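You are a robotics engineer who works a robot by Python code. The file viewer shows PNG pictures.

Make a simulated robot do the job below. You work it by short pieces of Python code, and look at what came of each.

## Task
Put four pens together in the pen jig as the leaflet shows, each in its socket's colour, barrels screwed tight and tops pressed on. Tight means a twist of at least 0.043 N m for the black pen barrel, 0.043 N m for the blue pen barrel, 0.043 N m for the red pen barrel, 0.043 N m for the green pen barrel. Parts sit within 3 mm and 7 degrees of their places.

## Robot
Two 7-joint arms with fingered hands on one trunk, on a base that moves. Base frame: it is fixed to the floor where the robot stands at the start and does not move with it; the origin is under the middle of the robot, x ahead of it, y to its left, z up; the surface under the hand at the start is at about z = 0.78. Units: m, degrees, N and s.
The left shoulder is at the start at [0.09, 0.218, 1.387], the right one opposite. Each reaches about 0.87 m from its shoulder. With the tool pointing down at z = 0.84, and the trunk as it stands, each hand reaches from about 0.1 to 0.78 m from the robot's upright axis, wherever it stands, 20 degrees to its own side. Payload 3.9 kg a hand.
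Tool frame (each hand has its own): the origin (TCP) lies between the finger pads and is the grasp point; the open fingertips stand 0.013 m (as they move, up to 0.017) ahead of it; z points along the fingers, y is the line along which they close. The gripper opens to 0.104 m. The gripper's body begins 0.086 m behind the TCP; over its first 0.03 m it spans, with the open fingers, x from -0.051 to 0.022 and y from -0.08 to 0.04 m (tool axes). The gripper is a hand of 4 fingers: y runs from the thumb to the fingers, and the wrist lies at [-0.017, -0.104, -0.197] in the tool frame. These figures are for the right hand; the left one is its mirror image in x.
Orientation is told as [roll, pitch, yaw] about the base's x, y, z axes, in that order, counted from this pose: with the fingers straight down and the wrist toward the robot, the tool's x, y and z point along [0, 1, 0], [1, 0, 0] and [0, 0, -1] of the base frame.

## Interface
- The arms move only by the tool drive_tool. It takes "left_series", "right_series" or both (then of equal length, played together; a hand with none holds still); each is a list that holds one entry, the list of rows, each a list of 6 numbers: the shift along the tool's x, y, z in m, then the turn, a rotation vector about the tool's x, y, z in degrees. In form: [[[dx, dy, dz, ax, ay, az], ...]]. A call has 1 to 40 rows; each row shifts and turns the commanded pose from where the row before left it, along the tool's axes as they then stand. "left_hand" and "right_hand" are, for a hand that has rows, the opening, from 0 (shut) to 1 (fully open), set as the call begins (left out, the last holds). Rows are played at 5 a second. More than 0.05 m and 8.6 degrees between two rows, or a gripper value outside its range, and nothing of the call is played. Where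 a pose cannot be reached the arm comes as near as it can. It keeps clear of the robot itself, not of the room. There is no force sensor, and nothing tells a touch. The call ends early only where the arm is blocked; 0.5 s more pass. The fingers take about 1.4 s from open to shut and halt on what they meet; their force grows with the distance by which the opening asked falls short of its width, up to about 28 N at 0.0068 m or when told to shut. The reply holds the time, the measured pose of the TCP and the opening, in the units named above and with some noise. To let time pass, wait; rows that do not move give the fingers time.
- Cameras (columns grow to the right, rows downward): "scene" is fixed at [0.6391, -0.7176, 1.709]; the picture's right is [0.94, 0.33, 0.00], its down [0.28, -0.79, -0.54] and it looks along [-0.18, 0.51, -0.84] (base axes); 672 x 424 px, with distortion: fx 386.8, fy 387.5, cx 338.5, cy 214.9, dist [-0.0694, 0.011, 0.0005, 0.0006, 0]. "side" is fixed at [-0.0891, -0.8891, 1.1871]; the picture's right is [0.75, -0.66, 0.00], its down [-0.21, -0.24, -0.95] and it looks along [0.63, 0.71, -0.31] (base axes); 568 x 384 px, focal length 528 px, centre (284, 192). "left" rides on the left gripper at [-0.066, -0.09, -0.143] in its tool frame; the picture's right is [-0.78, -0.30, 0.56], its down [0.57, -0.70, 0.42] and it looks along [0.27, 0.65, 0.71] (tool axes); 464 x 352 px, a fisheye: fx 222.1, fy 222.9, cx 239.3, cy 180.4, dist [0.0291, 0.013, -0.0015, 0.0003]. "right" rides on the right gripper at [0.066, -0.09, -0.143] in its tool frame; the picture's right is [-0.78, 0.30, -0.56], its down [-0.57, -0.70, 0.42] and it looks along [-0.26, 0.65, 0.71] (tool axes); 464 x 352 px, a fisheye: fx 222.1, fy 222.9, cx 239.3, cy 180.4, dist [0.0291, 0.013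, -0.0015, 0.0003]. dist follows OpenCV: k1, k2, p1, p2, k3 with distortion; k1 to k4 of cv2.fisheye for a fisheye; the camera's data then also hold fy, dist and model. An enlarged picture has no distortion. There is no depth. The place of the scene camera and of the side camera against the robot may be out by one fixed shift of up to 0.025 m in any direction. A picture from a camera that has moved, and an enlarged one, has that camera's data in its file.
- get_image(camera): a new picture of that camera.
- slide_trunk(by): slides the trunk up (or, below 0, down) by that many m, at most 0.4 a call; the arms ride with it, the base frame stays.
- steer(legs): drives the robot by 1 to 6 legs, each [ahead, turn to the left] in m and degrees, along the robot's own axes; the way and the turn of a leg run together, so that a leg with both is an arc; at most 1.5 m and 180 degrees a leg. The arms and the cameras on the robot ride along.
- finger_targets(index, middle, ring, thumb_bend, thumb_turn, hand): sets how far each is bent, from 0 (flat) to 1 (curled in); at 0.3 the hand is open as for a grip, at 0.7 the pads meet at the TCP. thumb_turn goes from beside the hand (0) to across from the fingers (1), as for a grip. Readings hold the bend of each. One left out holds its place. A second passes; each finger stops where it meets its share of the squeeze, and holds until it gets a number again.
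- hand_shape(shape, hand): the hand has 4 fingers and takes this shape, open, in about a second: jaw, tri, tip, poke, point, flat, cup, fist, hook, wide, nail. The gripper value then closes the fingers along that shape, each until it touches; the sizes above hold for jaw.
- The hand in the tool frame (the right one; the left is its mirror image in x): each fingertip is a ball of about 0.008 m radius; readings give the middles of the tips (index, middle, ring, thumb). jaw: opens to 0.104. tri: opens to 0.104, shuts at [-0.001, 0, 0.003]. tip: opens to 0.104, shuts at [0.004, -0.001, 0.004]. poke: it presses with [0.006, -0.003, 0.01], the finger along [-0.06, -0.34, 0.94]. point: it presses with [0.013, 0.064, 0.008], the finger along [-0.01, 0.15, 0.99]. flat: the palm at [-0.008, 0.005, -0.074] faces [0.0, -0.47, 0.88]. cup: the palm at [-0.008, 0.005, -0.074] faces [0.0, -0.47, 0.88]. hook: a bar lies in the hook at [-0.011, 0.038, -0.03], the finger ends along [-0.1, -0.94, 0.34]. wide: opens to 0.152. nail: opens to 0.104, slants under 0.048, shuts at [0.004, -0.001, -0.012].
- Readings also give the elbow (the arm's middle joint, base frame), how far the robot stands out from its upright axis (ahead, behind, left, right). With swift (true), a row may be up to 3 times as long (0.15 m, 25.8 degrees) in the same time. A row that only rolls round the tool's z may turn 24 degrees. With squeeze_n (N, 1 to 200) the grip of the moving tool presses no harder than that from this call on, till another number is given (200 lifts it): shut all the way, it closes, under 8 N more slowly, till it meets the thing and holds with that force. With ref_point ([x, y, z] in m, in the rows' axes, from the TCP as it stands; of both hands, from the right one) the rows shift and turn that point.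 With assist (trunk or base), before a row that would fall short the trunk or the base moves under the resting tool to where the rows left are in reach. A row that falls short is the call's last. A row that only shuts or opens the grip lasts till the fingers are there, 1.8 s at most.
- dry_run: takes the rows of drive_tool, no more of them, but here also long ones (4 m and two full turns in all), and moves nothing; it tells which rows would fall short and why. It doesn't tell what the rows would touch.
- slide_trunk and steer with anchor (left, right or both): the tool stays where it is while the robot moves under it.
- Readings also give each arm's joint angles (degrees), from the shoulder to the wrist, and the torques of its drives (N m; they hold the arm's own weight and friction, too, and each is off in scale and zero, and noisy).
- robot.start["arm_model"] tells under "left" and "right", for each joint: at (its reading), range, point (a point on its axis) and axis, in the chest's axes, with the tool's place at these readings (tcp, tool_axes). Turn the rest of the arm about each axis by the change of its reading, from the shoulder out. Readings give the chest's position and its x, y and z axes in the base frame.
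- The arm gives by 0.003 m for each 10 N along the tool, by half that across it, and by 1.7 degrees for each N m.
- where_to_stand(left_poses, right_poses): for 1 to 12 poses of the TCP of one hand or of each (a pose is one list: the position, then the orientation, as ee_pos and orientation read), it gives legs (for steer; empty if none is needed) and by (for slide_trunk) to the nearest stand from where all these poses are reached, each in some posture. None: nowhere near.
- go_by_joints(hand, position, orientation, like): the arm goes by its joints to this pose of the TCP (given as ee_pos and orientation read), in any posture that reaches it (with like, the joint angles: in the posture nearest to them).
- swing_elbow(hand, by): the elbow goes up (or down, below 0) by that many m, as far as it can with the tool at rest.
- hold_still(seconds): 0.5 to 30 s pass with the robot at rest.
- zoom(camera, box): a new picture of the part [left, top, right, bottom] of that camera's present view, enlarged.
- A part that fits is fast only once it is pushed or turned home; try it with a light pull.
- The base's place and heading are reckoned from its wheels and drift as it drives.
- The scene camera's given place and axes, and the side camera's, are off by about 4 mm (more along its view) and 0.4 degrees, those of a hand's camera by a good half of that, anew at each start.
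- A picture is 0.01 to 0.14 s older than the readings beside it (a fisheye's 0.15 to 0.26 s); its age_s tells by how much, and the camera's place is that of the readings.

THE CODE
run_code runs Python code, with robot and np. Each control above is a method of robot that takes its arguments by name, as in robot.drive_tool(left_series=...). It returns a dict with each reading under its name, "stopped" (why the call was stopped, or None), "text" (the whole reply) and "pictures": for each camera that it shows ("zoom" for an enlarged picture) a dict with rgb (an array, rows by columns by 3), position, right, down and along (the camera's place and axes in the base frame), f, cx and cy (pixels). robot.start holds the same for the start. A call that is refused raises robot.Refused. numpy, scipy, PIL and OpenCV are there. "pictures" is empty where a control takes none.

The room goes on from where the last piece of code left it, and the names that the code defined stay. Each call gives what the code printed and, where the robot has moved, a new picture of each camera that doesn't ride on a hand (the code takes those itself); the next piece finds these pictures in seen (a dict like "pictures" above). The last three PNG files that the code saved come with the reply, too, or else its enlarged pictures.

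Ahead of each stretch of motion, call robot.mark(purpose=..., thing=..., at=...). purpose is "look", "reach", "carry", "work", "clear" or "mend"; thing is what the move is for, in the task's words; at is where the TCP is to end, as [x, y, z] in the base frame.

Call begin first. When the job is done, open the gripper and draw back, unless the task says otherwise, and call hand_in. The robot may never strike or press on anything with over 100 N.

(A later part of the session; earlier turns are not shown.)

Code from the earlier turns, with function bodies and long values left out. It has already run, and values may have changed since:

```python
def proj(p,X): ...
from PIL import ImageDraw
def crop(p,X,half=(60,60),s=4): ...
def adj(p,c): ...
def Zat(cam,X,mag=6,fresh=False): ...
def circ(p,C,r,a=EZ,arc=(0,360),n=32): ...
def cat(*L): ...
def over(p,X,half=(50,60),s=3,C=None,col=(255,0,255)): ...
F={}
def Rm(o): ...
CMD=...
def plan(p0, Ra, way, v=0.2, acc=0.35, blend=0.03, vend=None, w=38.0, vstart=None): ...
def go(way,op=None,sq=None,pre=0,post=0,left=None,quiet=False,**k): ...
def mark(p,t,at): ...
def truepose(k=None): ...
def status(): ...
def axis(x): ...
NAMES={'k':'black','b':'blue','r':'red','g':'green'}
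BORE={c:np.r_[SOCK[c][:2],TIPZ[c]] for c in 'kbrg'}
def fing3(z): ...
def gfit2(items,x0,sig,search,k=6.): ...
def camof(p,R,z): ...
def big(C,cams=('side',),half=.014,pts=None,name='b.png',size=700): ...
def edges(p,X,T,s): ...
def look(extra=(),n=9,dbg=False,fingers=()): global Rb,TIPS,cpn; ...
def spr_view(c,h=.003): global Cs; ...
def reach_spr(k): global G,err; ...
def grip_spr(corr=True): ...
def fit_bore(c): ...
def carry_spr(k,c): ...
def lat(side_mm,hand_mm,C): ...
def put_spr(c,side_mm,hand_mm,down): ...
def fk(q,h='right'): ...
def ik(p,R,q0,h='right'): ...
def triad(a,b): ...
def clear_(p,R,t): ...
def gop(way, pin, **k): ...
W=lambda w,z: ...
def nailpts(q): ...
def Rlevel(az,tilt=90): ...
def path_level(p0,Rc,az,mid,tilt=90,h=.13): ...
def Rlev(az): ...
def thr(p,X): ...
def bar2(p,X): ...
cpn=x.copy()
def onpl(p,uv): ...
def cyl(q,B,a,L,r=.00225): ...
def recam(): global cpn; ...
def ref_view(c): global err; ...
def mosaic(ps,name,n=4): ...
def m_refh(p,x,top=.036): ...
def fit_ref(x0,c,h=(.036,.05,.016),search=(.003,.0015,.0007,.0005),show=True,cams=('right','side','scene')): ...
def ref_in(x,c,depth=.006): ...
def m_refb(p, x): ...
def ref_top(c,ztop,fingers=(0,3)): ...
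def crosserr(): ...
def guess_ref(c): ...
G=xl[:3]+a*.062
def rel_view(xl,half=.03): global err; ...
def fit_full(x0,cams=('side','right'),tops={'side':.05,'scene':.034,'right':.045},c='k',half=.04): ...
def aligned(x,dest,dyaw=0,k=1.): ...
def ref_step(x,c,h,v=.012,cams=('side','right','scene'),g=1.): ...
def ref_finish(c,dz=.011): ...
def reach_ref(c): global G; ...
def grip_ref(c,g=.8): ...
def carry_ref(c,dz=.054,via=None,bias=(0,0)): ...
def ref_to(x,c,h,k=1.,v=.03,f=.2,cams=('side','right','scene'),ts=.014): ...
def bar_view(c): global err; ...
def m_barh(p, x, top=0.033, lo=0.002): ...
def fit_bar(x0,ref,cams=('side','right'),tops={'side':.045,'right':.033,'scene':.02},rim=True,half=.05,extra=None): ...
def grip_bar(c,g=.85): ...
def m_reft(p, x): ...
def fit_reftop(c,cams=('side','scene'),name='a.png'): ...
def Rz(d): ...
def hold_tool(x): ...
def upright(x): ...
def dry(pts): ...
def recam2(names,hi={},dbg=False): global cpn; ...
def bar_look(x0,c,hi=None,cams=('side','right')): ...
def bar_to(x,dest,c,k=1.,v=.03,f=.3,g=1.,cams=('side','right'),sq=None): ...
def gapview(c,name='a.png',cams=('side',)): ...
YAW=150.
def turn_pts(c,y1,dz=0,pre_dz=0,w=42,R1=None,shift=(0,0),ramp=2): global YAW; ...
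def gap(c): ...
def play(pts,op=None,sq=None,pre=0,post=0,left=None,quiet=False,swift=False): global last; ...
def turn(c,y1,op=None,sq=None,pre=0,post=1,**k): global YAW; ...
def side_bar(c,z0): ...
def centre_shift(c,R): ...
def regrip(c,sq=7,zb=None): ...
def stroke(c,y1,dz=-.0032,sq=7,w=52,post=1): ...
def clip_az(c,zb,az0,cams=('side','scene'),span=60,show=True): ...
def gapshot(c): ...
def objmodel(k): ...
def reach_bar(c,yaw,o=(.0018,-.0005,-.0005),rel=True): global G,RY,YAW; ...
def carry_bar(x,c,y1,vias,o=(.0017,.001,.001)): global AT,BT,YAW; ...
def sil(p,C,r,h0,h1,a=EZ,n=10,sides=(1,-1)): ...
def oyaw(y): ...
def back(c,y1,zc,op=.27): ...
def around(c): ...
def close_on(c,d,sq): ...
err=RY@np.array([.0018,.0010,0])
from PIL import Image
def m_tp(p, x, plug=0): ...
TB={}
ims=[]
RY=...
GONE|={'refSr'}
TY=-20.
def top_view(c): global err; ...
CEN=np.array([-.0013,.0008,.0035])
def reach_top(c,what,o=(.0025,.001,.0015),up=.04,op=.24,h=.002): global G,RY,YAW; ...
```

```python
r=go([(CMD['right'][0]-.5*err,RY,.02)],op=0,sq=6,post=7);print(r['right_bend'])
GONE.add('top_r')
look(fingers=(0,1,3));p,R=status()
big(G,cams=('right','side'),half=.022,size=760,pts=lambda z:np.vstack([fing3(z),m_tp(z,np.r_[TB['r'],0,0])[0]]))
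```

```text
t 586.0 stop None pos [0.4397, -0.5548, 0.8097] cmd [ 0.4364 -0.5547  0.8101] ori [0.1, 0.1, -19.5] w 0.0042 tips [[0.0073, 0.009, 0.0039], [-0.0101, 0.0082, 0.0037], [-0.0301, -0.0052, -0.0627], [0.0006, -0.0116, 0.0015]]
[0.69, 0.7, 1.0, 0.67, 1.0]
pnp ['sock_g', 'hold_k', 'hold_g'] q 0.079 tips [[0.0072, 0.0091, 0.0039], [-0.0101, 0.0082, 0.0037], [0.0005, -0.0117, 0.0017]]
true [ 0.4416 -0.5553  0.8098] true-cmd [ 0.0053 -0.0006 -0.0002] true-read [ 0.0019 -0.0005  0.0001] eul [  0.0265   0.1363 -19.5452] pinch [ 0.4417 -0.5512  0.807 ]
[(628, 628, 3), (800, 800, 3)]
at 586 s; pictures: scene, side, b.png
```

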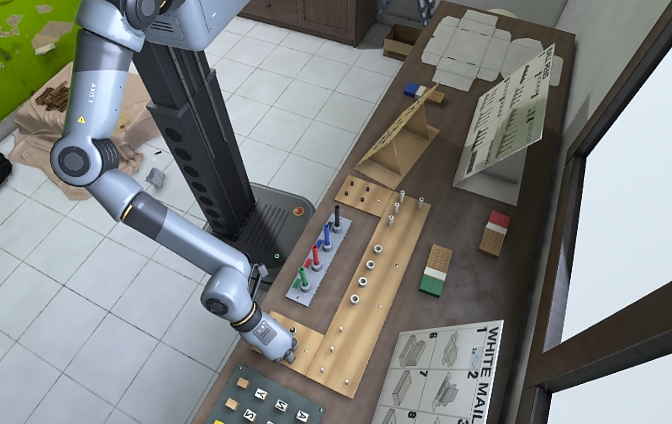

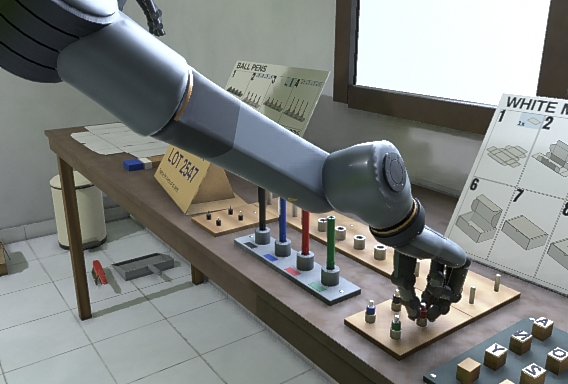

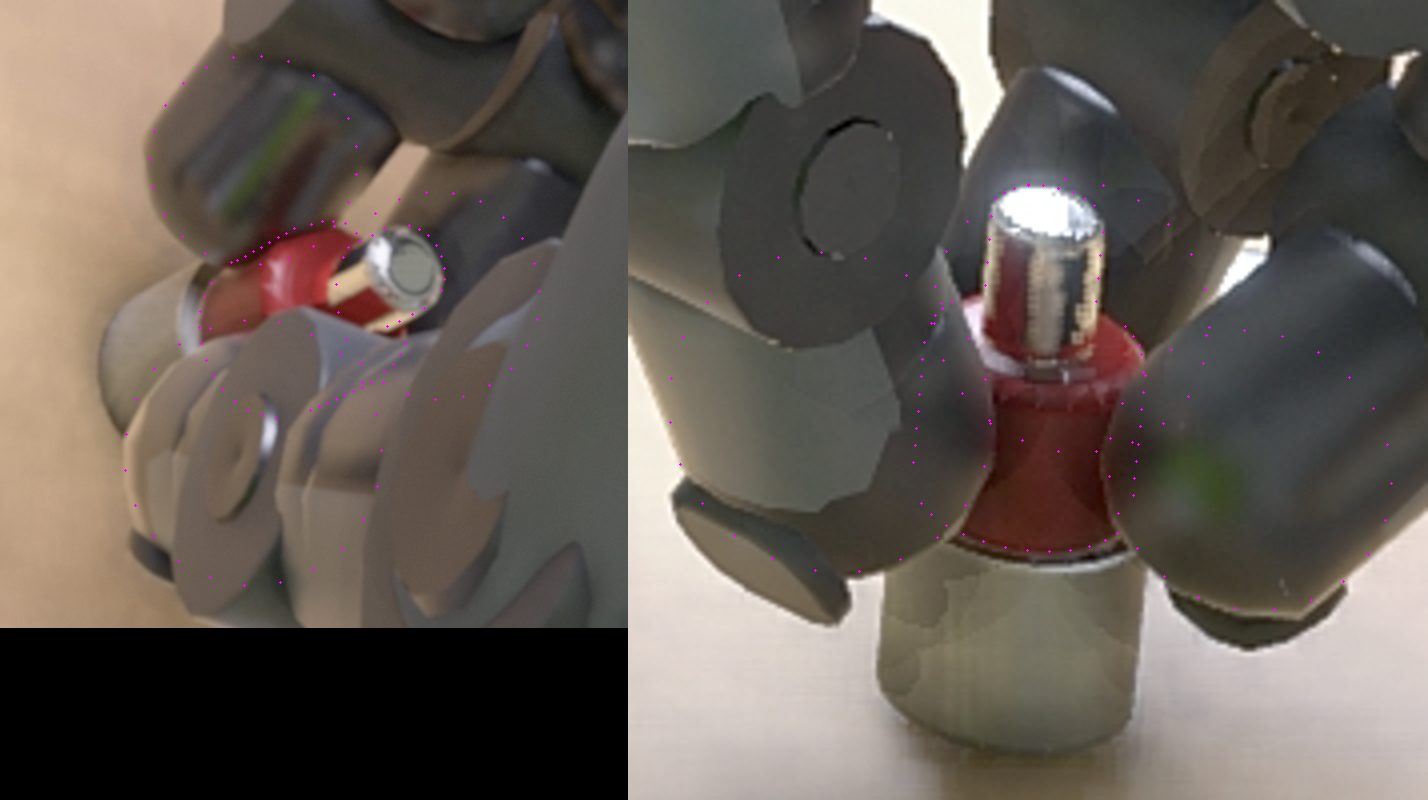

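```python
RIM={}
def m_pen(p,x,lo=-.066,hi=-.036):   # x: rim centre, tilt
    a=axis(x);C=x[:3]
    return cat(sil(p,C,.006,lo,hi,a,n=14),circ(p,C,.0059,a,arc=(90,270),n=14),circ(p,C,.0044,a,n=20))
def rim_fit(c,cams=('scene',),name='a.png'):
    def X(y):return np.r_[y[:3],(y[:2]-BORE[c][:2]-y[3:5])/.083]
    C=np.r_[BORE[c][:2],.897];items=[]
    for cam in cams:
        z=Zat(cam,C-[0,0,.03],6)
        if cam=='side_low':pass
        items.append((z,lambda p,y:(p,)+m_pen(p,X(y))))
    items.append((Zat('side',C-[0,0,.05],6),lambda p,y:(p,)+sil(p,y[:3],.006,-.068,-.04,axis(X(y)),n=14)))
    y,q=gfit2(items,[*C,0,0],[.002,.002,.0003,.0004,.0004],(.002,.001,.0005),k=2.)
    x=X(y);print(c,'rim',((x[:3]-C)*1e3).round(1),'tilt',np.degrees(x[3:]).round(1),round(q,3))
    return x,[over(p,fn(p,y)[1],(110,170),2,C=C-[0,0,.03]) for p,fn in items]
ims=[]
for c in 'kbrg':
    RIM[c],im=rim_fit(c);ims+=im[:1]
mosaic(ims,'a.png',4)
def carry_top(c,o=(.003,0,.002),h=.016):
    global UT
    p,R=truepose();UT=R.T@(TB[c]-p);print('underside in tool',(UT*1e3).round(1))
    p0,Rc=CMD['right'];B0=p0+Rc@UT;D=RIM[c][:3]+[0,0,h]-np.array(o)
    way=[(B0+[0,0,.013],Rc,.04),(np.r_[B0[:2]+[0,0],.88],Rc,.16),(np.r_[B0[0]*.7+D[0]*.3,-.455,D[2]+.014],Rc),(D+[0,0,.012],Rc),(D,Rc,.03)]
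    pts=[(P-R@UT,R) for P,R in plan(B0,Rc,way,v=.16,acc=.3,blend=.02)]
    if not dry(pts):return
    mark('carry',NAMES[c]+' top',pts[-1][0]-[0,0,h]);play(pts,post=2,quiet=True)
    look(['sock_'+c],fingers=(0,1,3));p,R=status();U=p+R@UT;print('underside - rim',((U-RIM[c][:3])*1e3).round(1))
    big(U-[0,0,.006],cams=('right','side'),half=.024,size=760,pts=lambda z:np.vstack([m_tp(z,np.r_[U,0,0])[0],circ(z,RIM[c][:3],.006)[0],circ(z,RIM[c][:3],.0044)[0]]))
carry_top('r')
```

```text
k rim [-0.5  0.4  0. ] tilt [-0.3  0.4] 0.077
b rim [-0.3  1.5  0. ] tilt [-0.2  1.1] 0.082
r rim [-0.4 -0.2  0.1] tilt [-0.3  0.2] 0.07
g rim [-2.6 -0.3  0. ] tilt [-2.  -0.2] 0.066
underside in tool [-0.9  0.5  8.7]
16 every row is in reach
pnp ['sock_r', 'sock_b', 'sock_k', 'spr4', 'hold_r', 'hold_b', 'hold_g'] q 0.082 tips [[0.007, 0.0087, 0.0043], [-0.0114, 0.0062, 0.0046], [0.0006, -0.0115, 0.0015]]
true [ 0.4368 -0.3367  0.9201] true-cmd [ 0.0024 -0.0015  0.0003] true-read [ 0.0012 -0.0017 -0.002 ] eul [  0.0608   0.283  -19.5266] pinch [ 0.4367 -0.3326  0.9173]
underside - rim [-0.6 -1.5 14.3]
[(644, 644, 3), (744, 744, 3)]
at 590 s; pictures: scene, side, a.png, b.png
```

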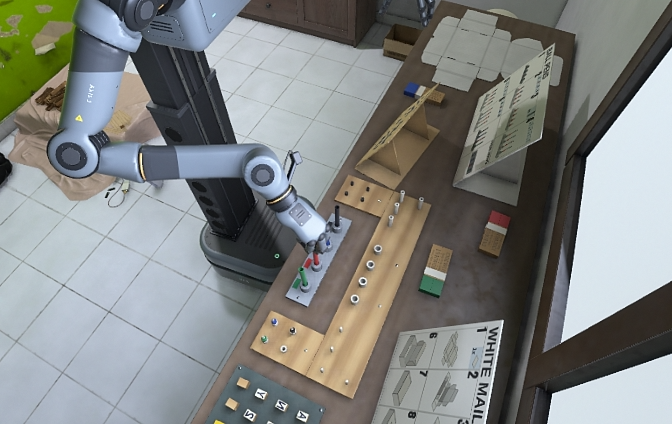

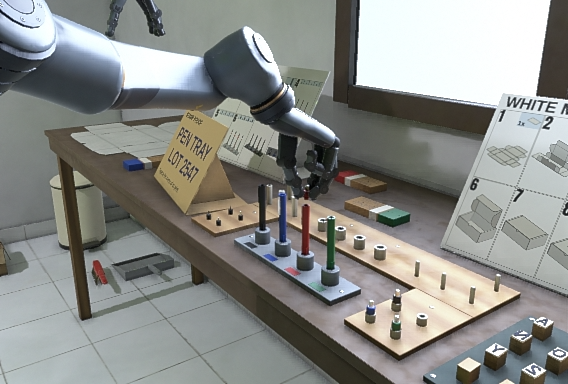

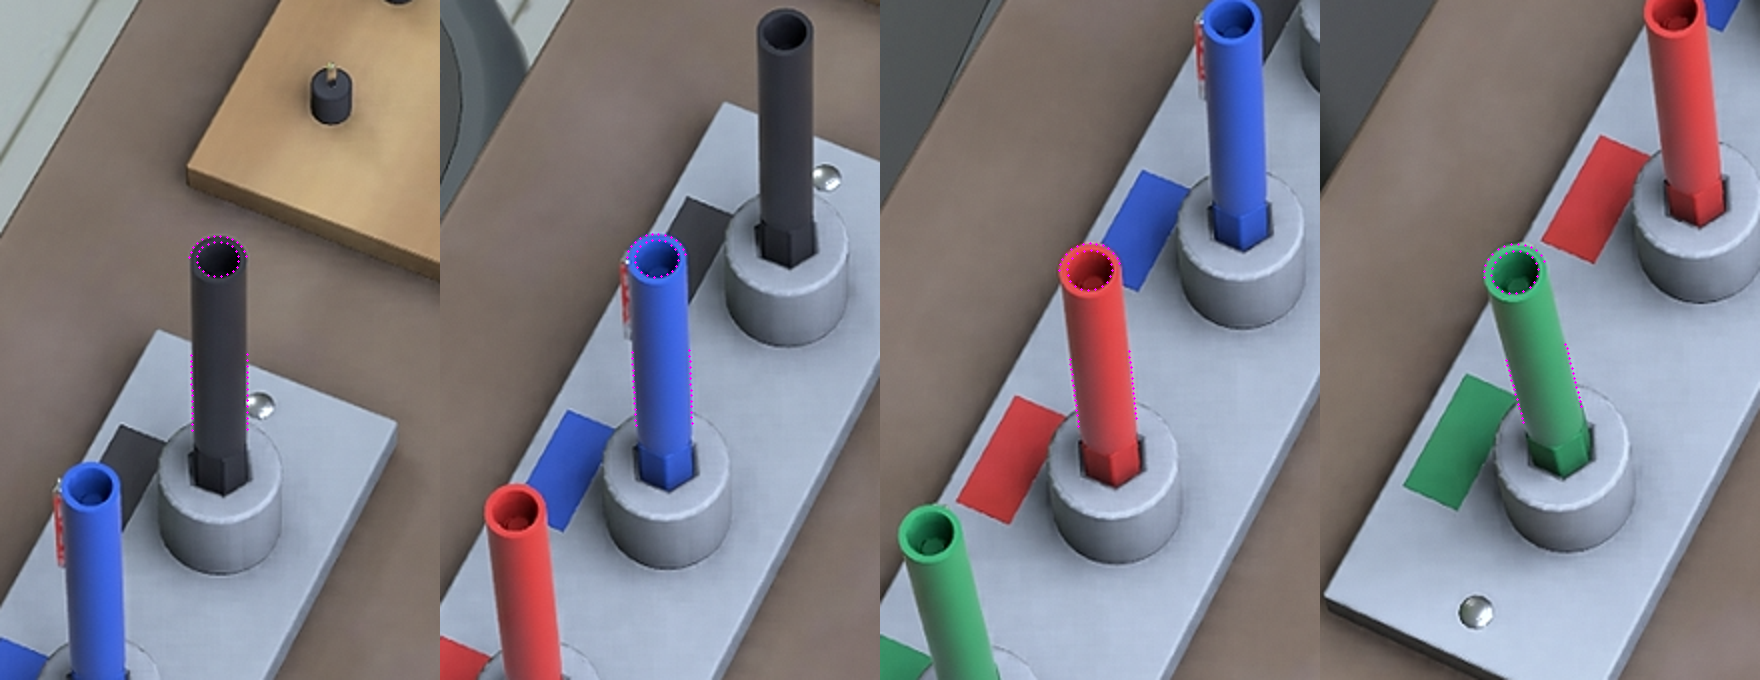

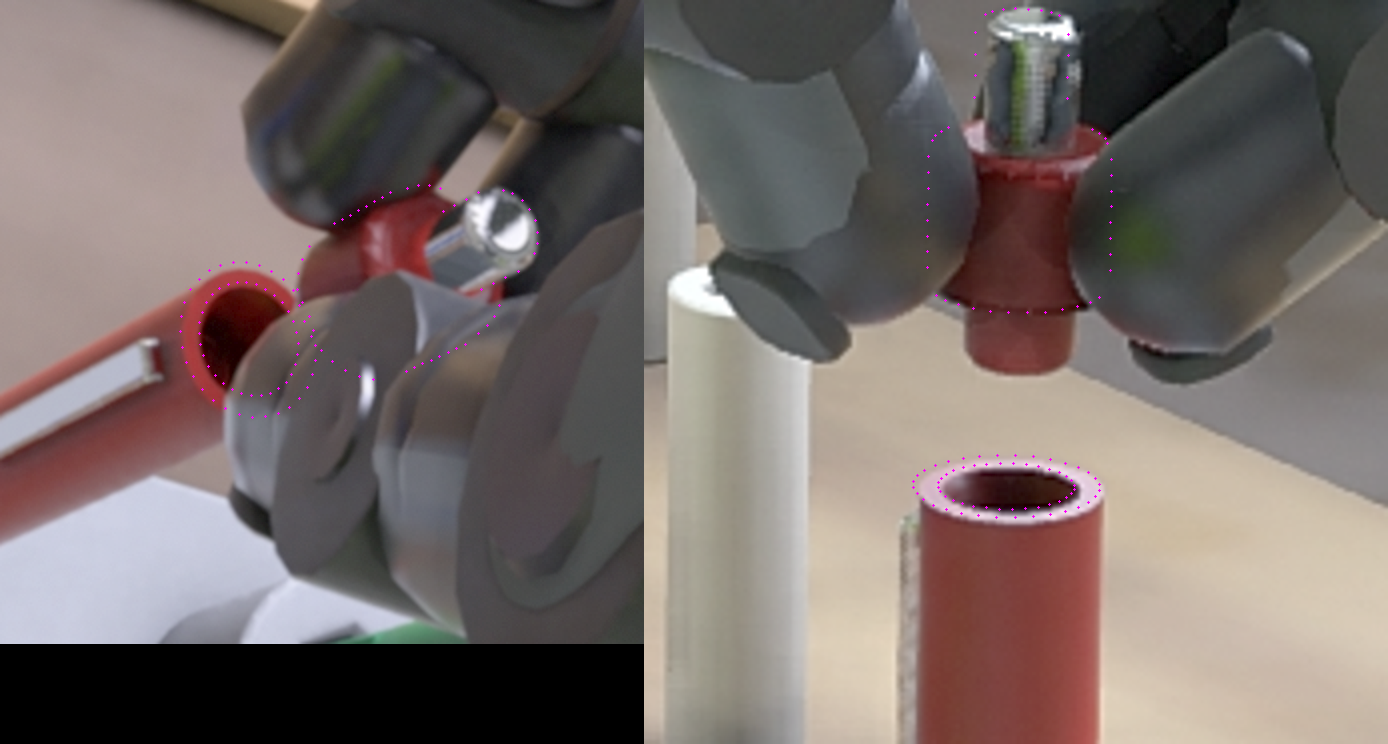

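```python
PLUG=(.00355,.005,.003)
def m_tps(p,x,plug=True):
    a=axis(x);C=x[:3]
    L=[circ(p,C,.0058,a,arc=(-45,45),n=10),sil(p,C,.00295,.0115,.0168,a,n=6),circ(p,C+a*.0176,.0027,a,arc=(110,250),n=8)]
    if plug:L+=[sil(p,C,PLUG[0],-.004,-.0018,a,n=6),circ(p,C-a*PLUG[1],PLUG[2],a,arc=(-60,60),n=8)]
    return cat(*L)
def m_tpr(p,x):
    a=axis(x);C=x[:3]
    return cat(circ(p,C+a*.0176,.0028,a,arc=(80,280),n=14),circ(p,C,.0058,a,arc=(-70,-15),n=8),sil(p,C,.00295,.0125,.0168,a,n=4))
def top_fit(c,U0=None,plug=True,rim=True,do_look=True,name='b.png'):
    if do_look:look(['sock_'+c],fingers=(0,1,3))
    p,R=truepose();U=p+R@UT if U0 is None else U0
    zs=Zat('side',U,6);zr=adj(Zat('right',U,6),cpn);r0=RIM[c]
    def XR(y):return np.r_[y[:3],r0[3:]+(y[:2]-r0[:2])/.083]
    def mr_s(p,y):
        x=XR(y);a=axis(x);L=[sil(p,x[:3],.006,-.02,-.002,a,n=10,sides=(1,)),circ(p,x[:3],.0059,a,arc=(-80,80),n=10)]
        if plug:L+=[circ(p,x[:3],.0044,a,n=16),circ(p,x[:3],.0059,a,arc=(100,260),n=8)]
        return cat(*L)
    def mr_r(p,y):
        x=XR(y);a=axis(x);L=[sil(p,x[:3],.006,-.02,-.002,a,n=10,sides=(-1,)),sil(p,x[:3],.006,-.025,-.01,a,n=8,sides=(1,)),circ(p,x[:3],.0059,a,arc=(-80,10),n=8)]
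        if plug:L+=[circ(p,x[:3],.0044,a,arc=(-90,10),n=8)]
        return cat(*L)
    y=r0[:3]
    if rim:y,q2=gfit2([(zs,lambda p,y:(p,)+mr_s(p,y)),(zr,lambda p,y:(p,)+mr_r(p,y))],r0[:3],[.001,.001,.0005],(.001,.0007,.0004),k=2.)
    x,q=gfit2([(zs,lambda p,x:(p,)+m_tps(p,x,plug)),(zr,lambda p,x:(p,)+m_tpr(p,x))],np.r_[U,TT],[.001,.001,.001,.03,.03],(.001,.0007,.0004),k=2.)
    a=axis(x);print('q',round(q,3),'rim moved',((y-r0[:3])*1e3).round(1),'underside-rim',((x[:3]-y)*1e3).round(1),'plug-rim',((x[:3]-a*.005-y)*1e3).round(1),'tilt',np.degrees(x[3:]).round(1),'in tool',(R.T@(x[:3]-p)*1e3).round(1))
    ims=[]
    for z,m1,m2 in((zr,m_tpr(zr,x),mr_r(zr,y)),(zs,m_tps(zs,x,plug),mr_s(zs,y))):
        sc=z['f']/((U-z['position'])@z['along']);h=int(.026*sc);q=crop(z,(U+y)/2+[0,0,.003],(h,h),max(1,round(380/h)));q['rgb']=(255*(q['rgb']/255)**.7).astype(np.uint8)
        im=Image.fromarray(q['rgb']);d=ImageDraw.Draw(im)
        for X,col in((m1[0],(255,0,255)),(m2[0],(0,255,255))):
            for u,v in proj(q,X):d.ellipse([u-1,v-1,u+1,v+1],fill=col)
        ims.append(np.array(im))
    mosaic(ims,name,2);return x,y
TT=np.zeros(2)
x,y=top_fit('r')
```

```text
pnp ['sock_r', 'sock_b', 'sock_k', 'spr4', 'hold_r', 'hold_b', 'hold_g'] q 0.08 tips [[0.007, 0.0087, 0.0043], [-0.0114, 0.0062, 0.0046], [0.0006, -0.0115, 0.0015]]
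q 0.09 rim moved [-0.3 -0.3 -0.2] underside-rim [-0.4 -1.4 14.4] plug-rim [-0.4 -1.4  9.4] tilt [0.1 0.2] in tool [-1.1  0.5  8.8]
at 590 s; pictures: b.png
```

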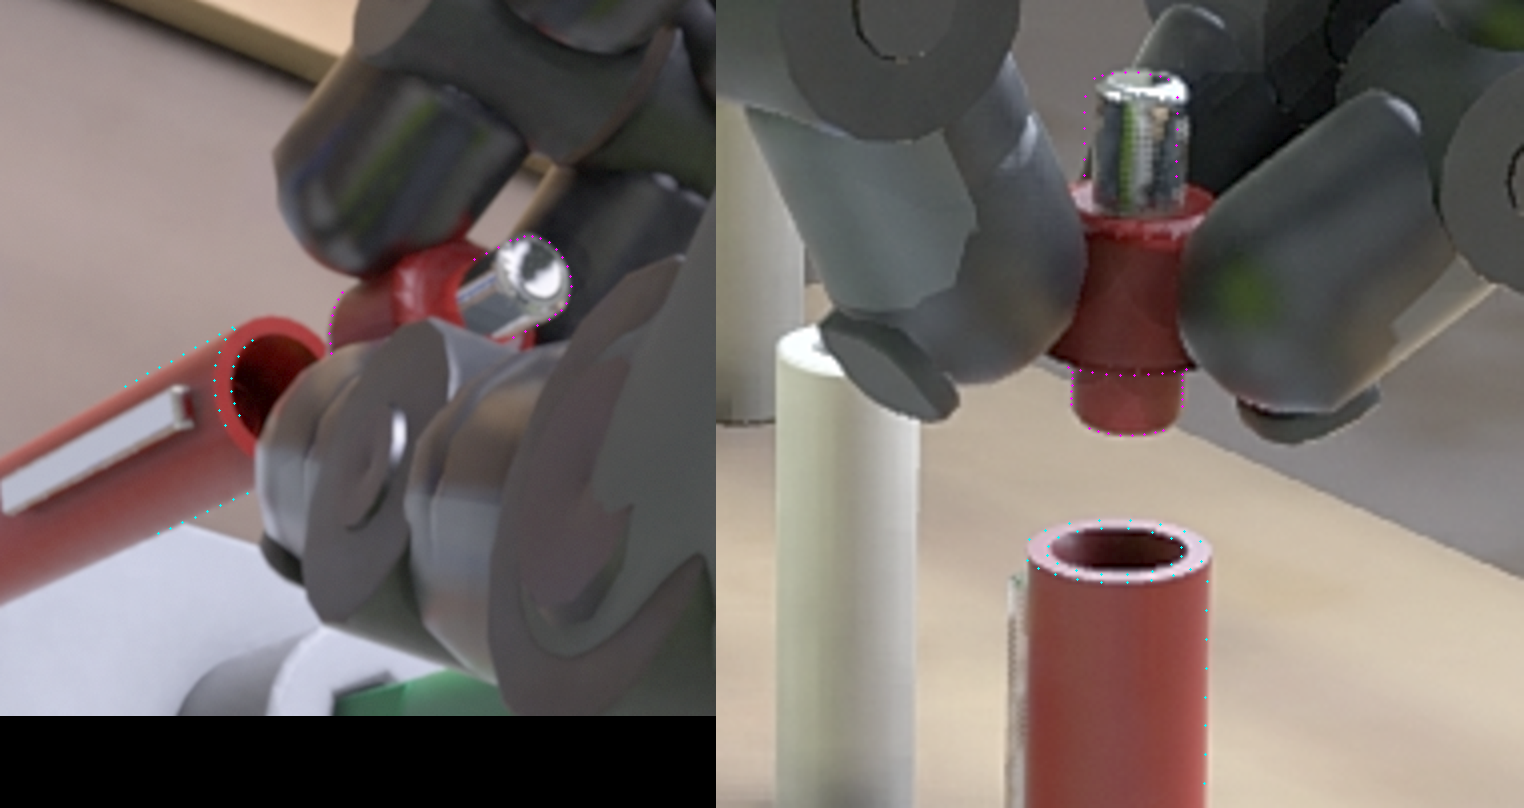

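```python
RIM['r'][:3]=y
p0,Rc=CMD['right'];d=y-(x[:3]-axis(x)*.005)
go([(p0+[.85*d[0],.85*d[1],-.003],Rc,.02),(p0+[.85*d[0],.85*d[1],d[2]+.0015],Rc,.02)],post=2,blend=.002,quiet=True)
TT=np.radians([1.2,-1.2])
x,y=top_fit('r')
```

```text
pnp ['sock_r', 'sock_b', 'sock_k', 'spr4', 'hold_r', 'hold_b', 'hold_g'] q 0.084 tips [[0.007, 0.0087, 0.0043], [-0.0114, 0.0062, 0.0046], [0.0006, -0.0115, 0.0015]]
q 0.082 rim moved [-0.1 -0.1  0.1] underside-rim [ 0.7 -0.2  5.7] plug-rim [ 0.7 -0.1  0.7] tilt [ 0.1 -1. ] in tool [-0.7  0.6  9. ]
at 591 s; pictures: scene, side, b.png
```

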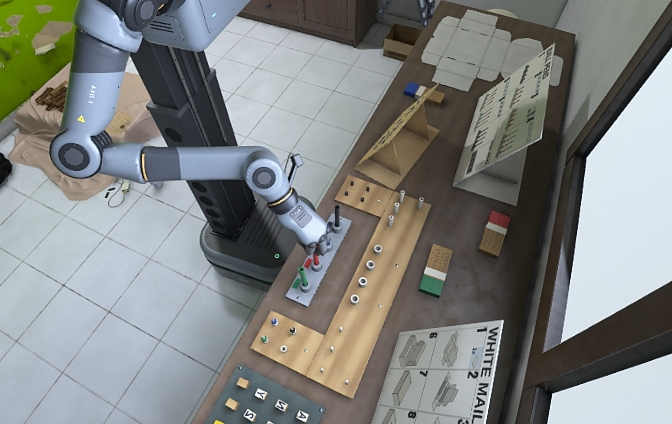

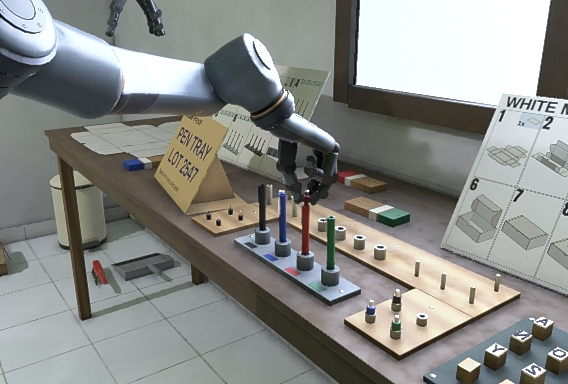

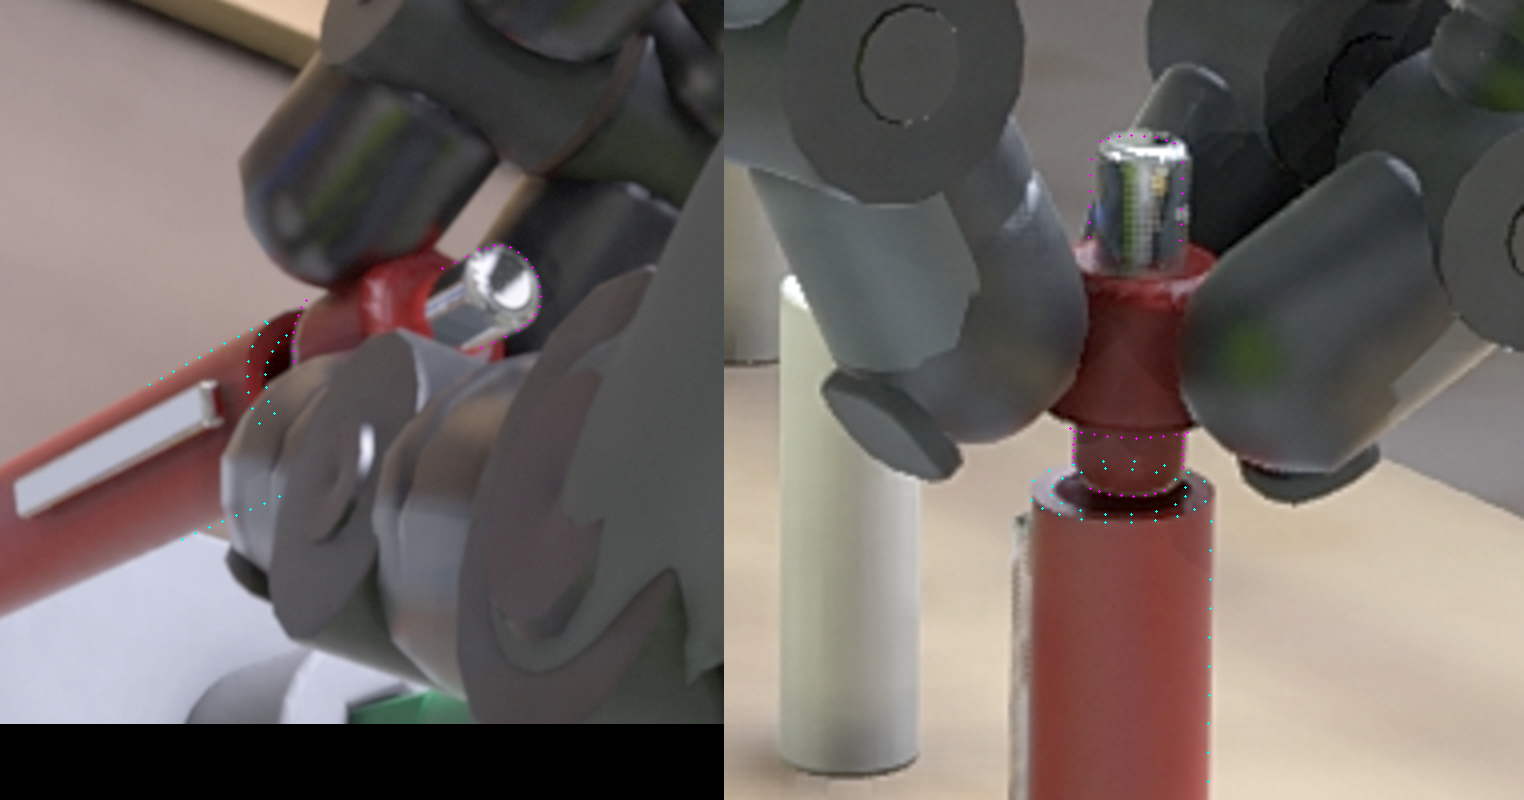

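```python
def joint_view(c,name='a.png',cams=('side','right')):
    r=RIM[c][:3]
    big(r+[0,0,.004],cams=cams,half=.017,size=760,name=name,pts=lambda z:np.vstack([circ(z,r+[0,0,h*.001],.006,arc=(-1,1),n=1)[0] for h in range(-3,7)]+[circ(z,r,.006,arc=(-90,90),n=12)[0],circ(z,r+[0,0,.018],.0028,arc=(90,270),n=8)[0]]))
p0,Rc=CMD['right']
mark('work','red top',p0-[0,0,.01])
r=go([(p0+[-.0003,0,-.006],Rc,.012)],post=2,quiet=True)
look(['sock_r'],fingers=(0,1,3));status();print(r['right_fingertips'],r['right_joint torques'])
joint_view('r')
```

```text
pnp ['sock_r', 'sock_b', 'sock_k', 'spr4', 'hold_r', 'hold_b', 'hold_g'] q 0.086 tips [[0.007, 0.0087, 0.0043], [-0.0114, 0.0062, 0.0046], [0.0006, -0.0115, 0.0015]]
true [ 0.4376 -0.3355  0.907 ] true-cmd [ 0.0031 -0.0016  0.0011] true-read [ 0.0007 -0.0013 -0.0013] eul [  0.0958   0.2422 -19.5257] pinch [ 0.4375 -0.3315  0.9041]
[[0.0071, 0.0083, 0.0045], [-0.0113, 0.0062, 0.0045], [-0.0305, -0.0045, -0.0643], [0.0006, -0.0116, 0.0015]] [3.17, 5.94, 5.86, 6.68, -1.17, 0.25, 0.01]
[(780, 780, 3), (720, 720, 3)]
at 592 s; pictures: scene, side, a.png
```

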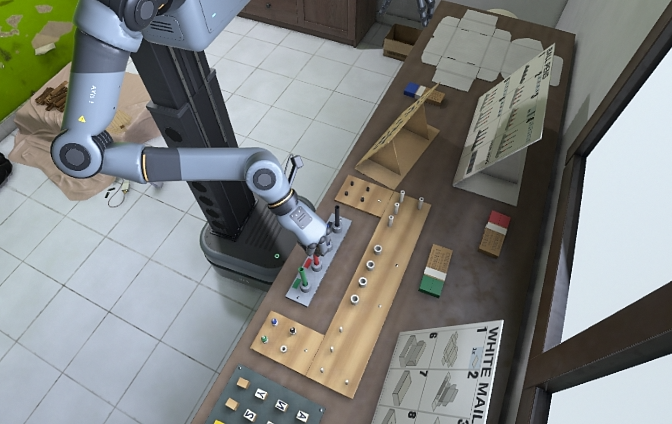

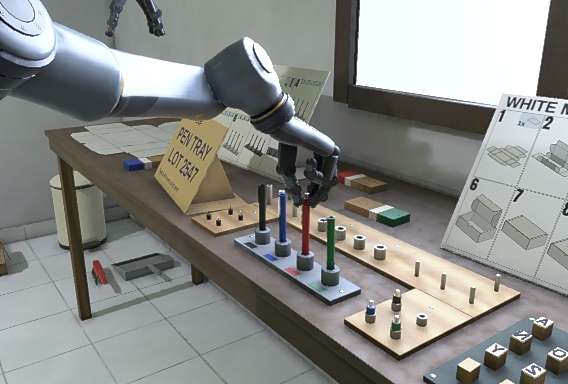

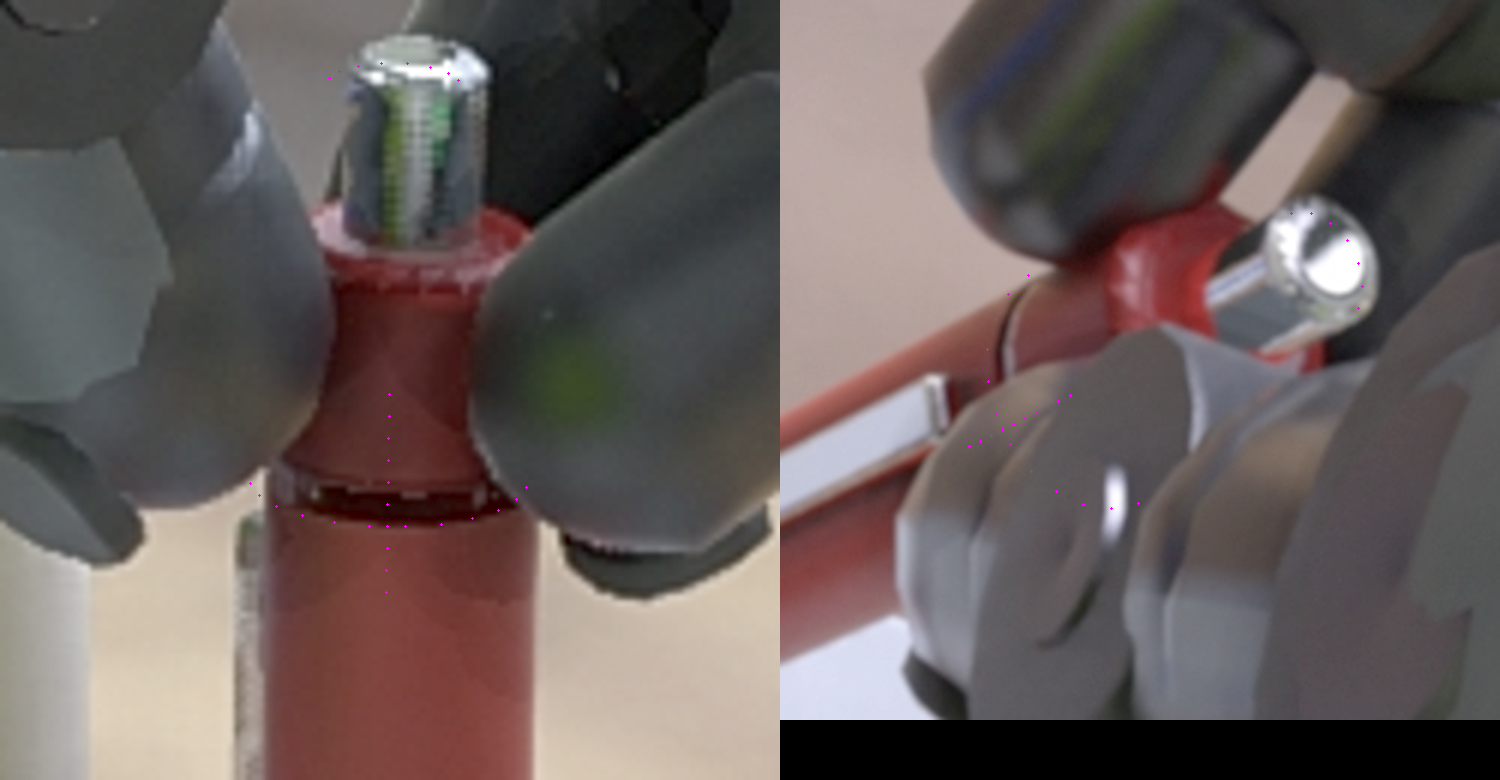

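```python
p0,Rc=CMD['right']
r=go([(p0+[0,0,-.005],Rc,.01)],op=0,sq=16,pre=1,post=2,quiet=True)
look(['sock_r'],fingers=(0,1,3));status();print(r['right_fingertips'],r['right_joint torques'])
joint_view('r');gapview('r',name='c.png')
```

```text
pnp ['sock_r', 'sock_b', 'sock_k', 'hold_r', 'hold_b', 'hold_g'] q 0.084 tips [[0.0063, 0.007, 0.0038], [-0.0117, 0.0063, 0.0034], [-0.0014, -0.0107, 0.001]]
true [ 0.4373 -0.3354  0.9048] true-cmd [ 0.0029 -0.0015  0.0039] true-read [ 0.0021 -0.0005 -0.0011] eul [ -0.0986  -0.1071 -19.5628] pinch [ 0.4364 -0.3325  0.9024]
[[0.0063, 0.0069, 0.0039], [-0.0116, 0.0063, 0.0033], [-0.0297, -0.0041, -0.064], [-0.0015, -0.0107, 0.0011]] [1.73, 4.99, 4.3, 5.04, -0.54, -0.12, -0.01]
[(780, 780, 3), (726, 726, 3)]
[(630, 630, 3)]
at 593 s; pictures: scene, side, a.png, c.png
```

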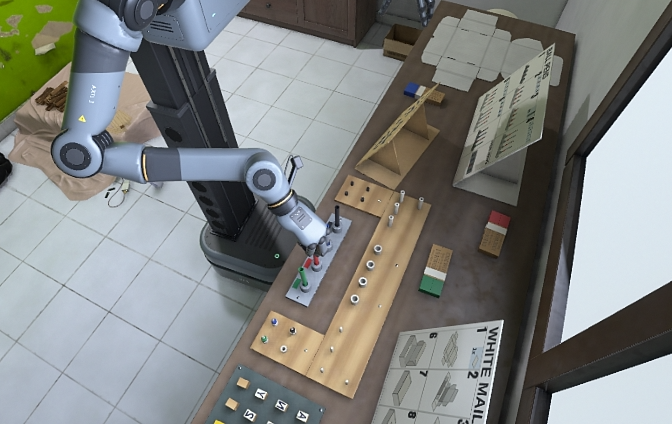

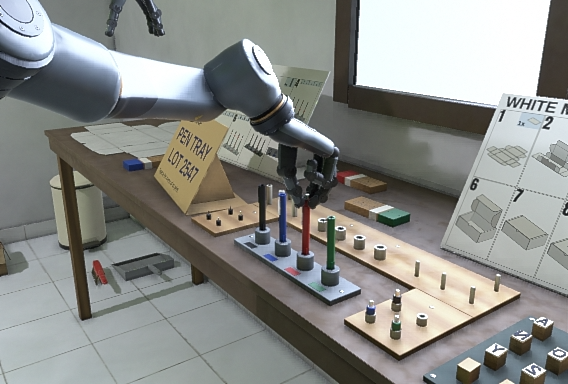

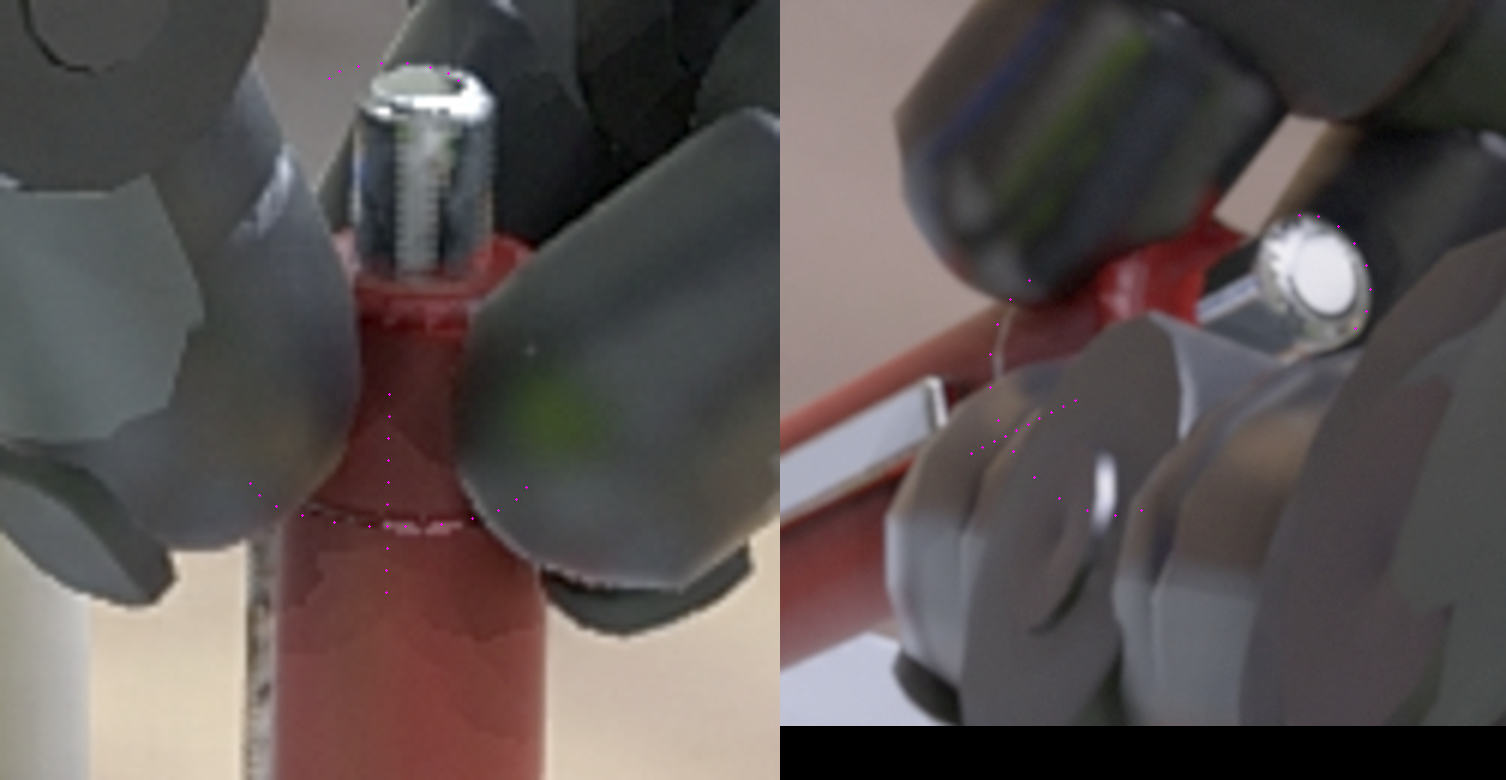

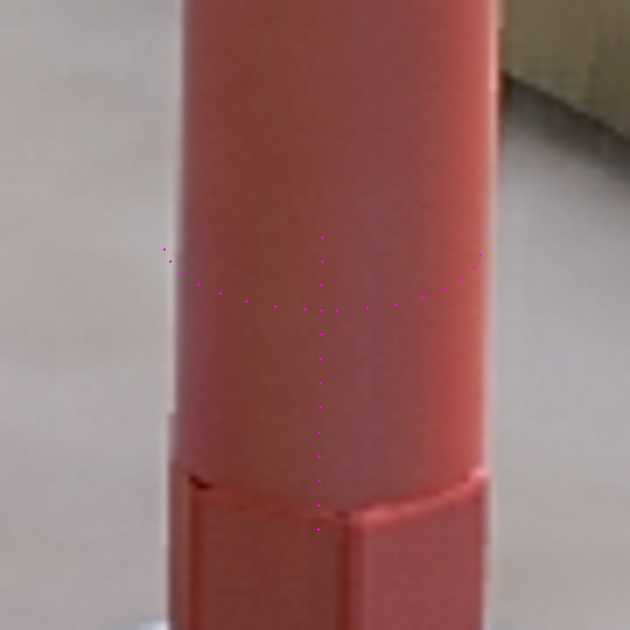

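```python
p0,Rc=CMD['right']
r=go([(p0+[0,0,-.002],Rc,.01)],post=1,quiet=True);print(r['right_joint torques'],r['right_ee_pos'])
r=go([(p0+[0,0,.0062],Rc,.015)],post=2,quiet=True)
look(['sock_r'],fingers=(0,1,3));status();print(r['right_fingertips'],r['right_joint torques'])
joint_view('r');gapview('r',name='c.png')
```

```text
[0.85, 4.46, 3.15, 3.1, -0.12, -0.33, -0.03] [0.4357, -0.3351, 0.9054]
pnp ['sock_r', 'sock_b', 'sock_k', 'spr4', 'hold_r', 'hold_b', 'hold_g'] q 0.068 tips [[0.0066, 0.0081, 0.004], [-0.0111, 0.007, 0.0026], [0.0005, -0.01, 0.0022]]
true [ 0.4372 -0.3352  0.9081] true-cmd [ 0.0027 -0.0013  0.001 ] true-read [ 0.0017  0.001  -0.0004] eul [ -0.0403   0.33   -19.6105] pinch [ 0.4374 -0.3316  0.9049]
[[0.0064, 0.008, 0.004], [-0.0111, 0.0071, 0.0025], [-0.0297, -0.0041, -0.064], [0.0005, -0.01, 0.0023]] [3.0, 5.81, 6.03, 7.11, -1.26, 0.37, 0.04]
[(780, 780, 3), (714, 714, 3)]
[(630, 630, 3)]
at 595 s; pictures: scene, side, a.png, c.png
```

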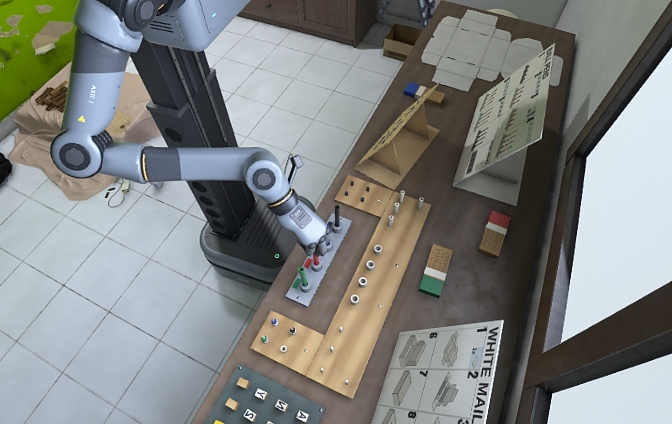

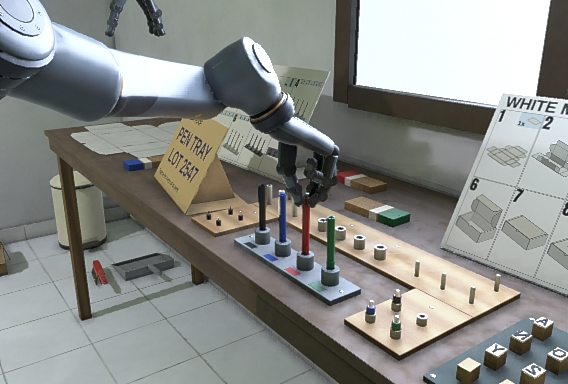

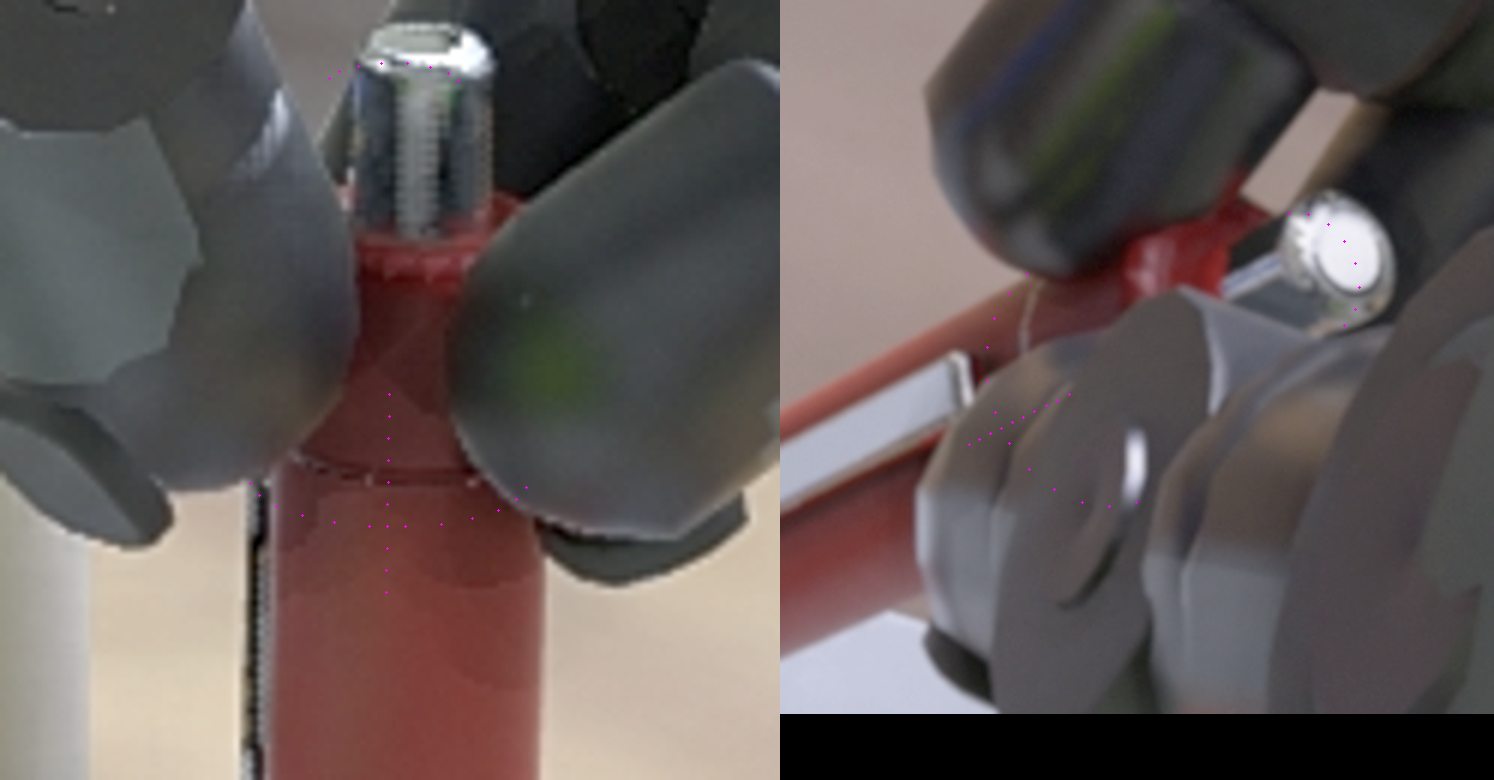

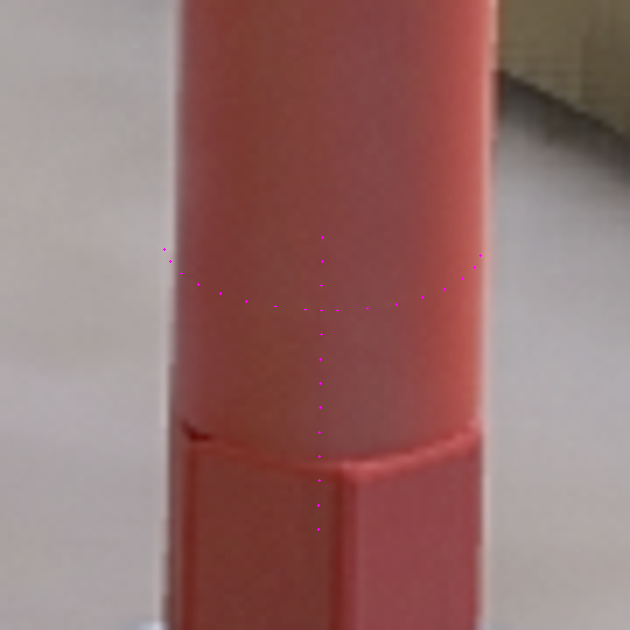

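```python
p0,Rc=CMD['right']
go([(p0+[0,.0003,-.003],Rc,.015)],post=1,quiet=True)
reach_top('k','red top',o=(.0048,-.0003,.0004),up=.028,h=.0005)
```

```text
13 every row is in reach
pnp ['top_k', 'sock_g', 'hold_k', 'hold_g'] q 0.082 tips [[0.0086, 0.021, 0.0039], [-0.0111, 0.0208, 0.0026], [-0.0007, -0.0219, 0.0017]]
true [ 0.4446 -0.5092  0.8118] true-cmd [0.0037 0.0006 0.0012] true-read [ 0.003  -0.0001 -0.0005] eul [ -0.1032   0.3623 -19.6296] pinch [ 0.4455 -0.5053  0.809 ]
err [-1.1  0.9  1.3] tool [ 0.5 -1.4 -1.3]
[(788, 788, 3), (732, 732, 3)]
at 601 s; pictures: scene, side, b.png
```

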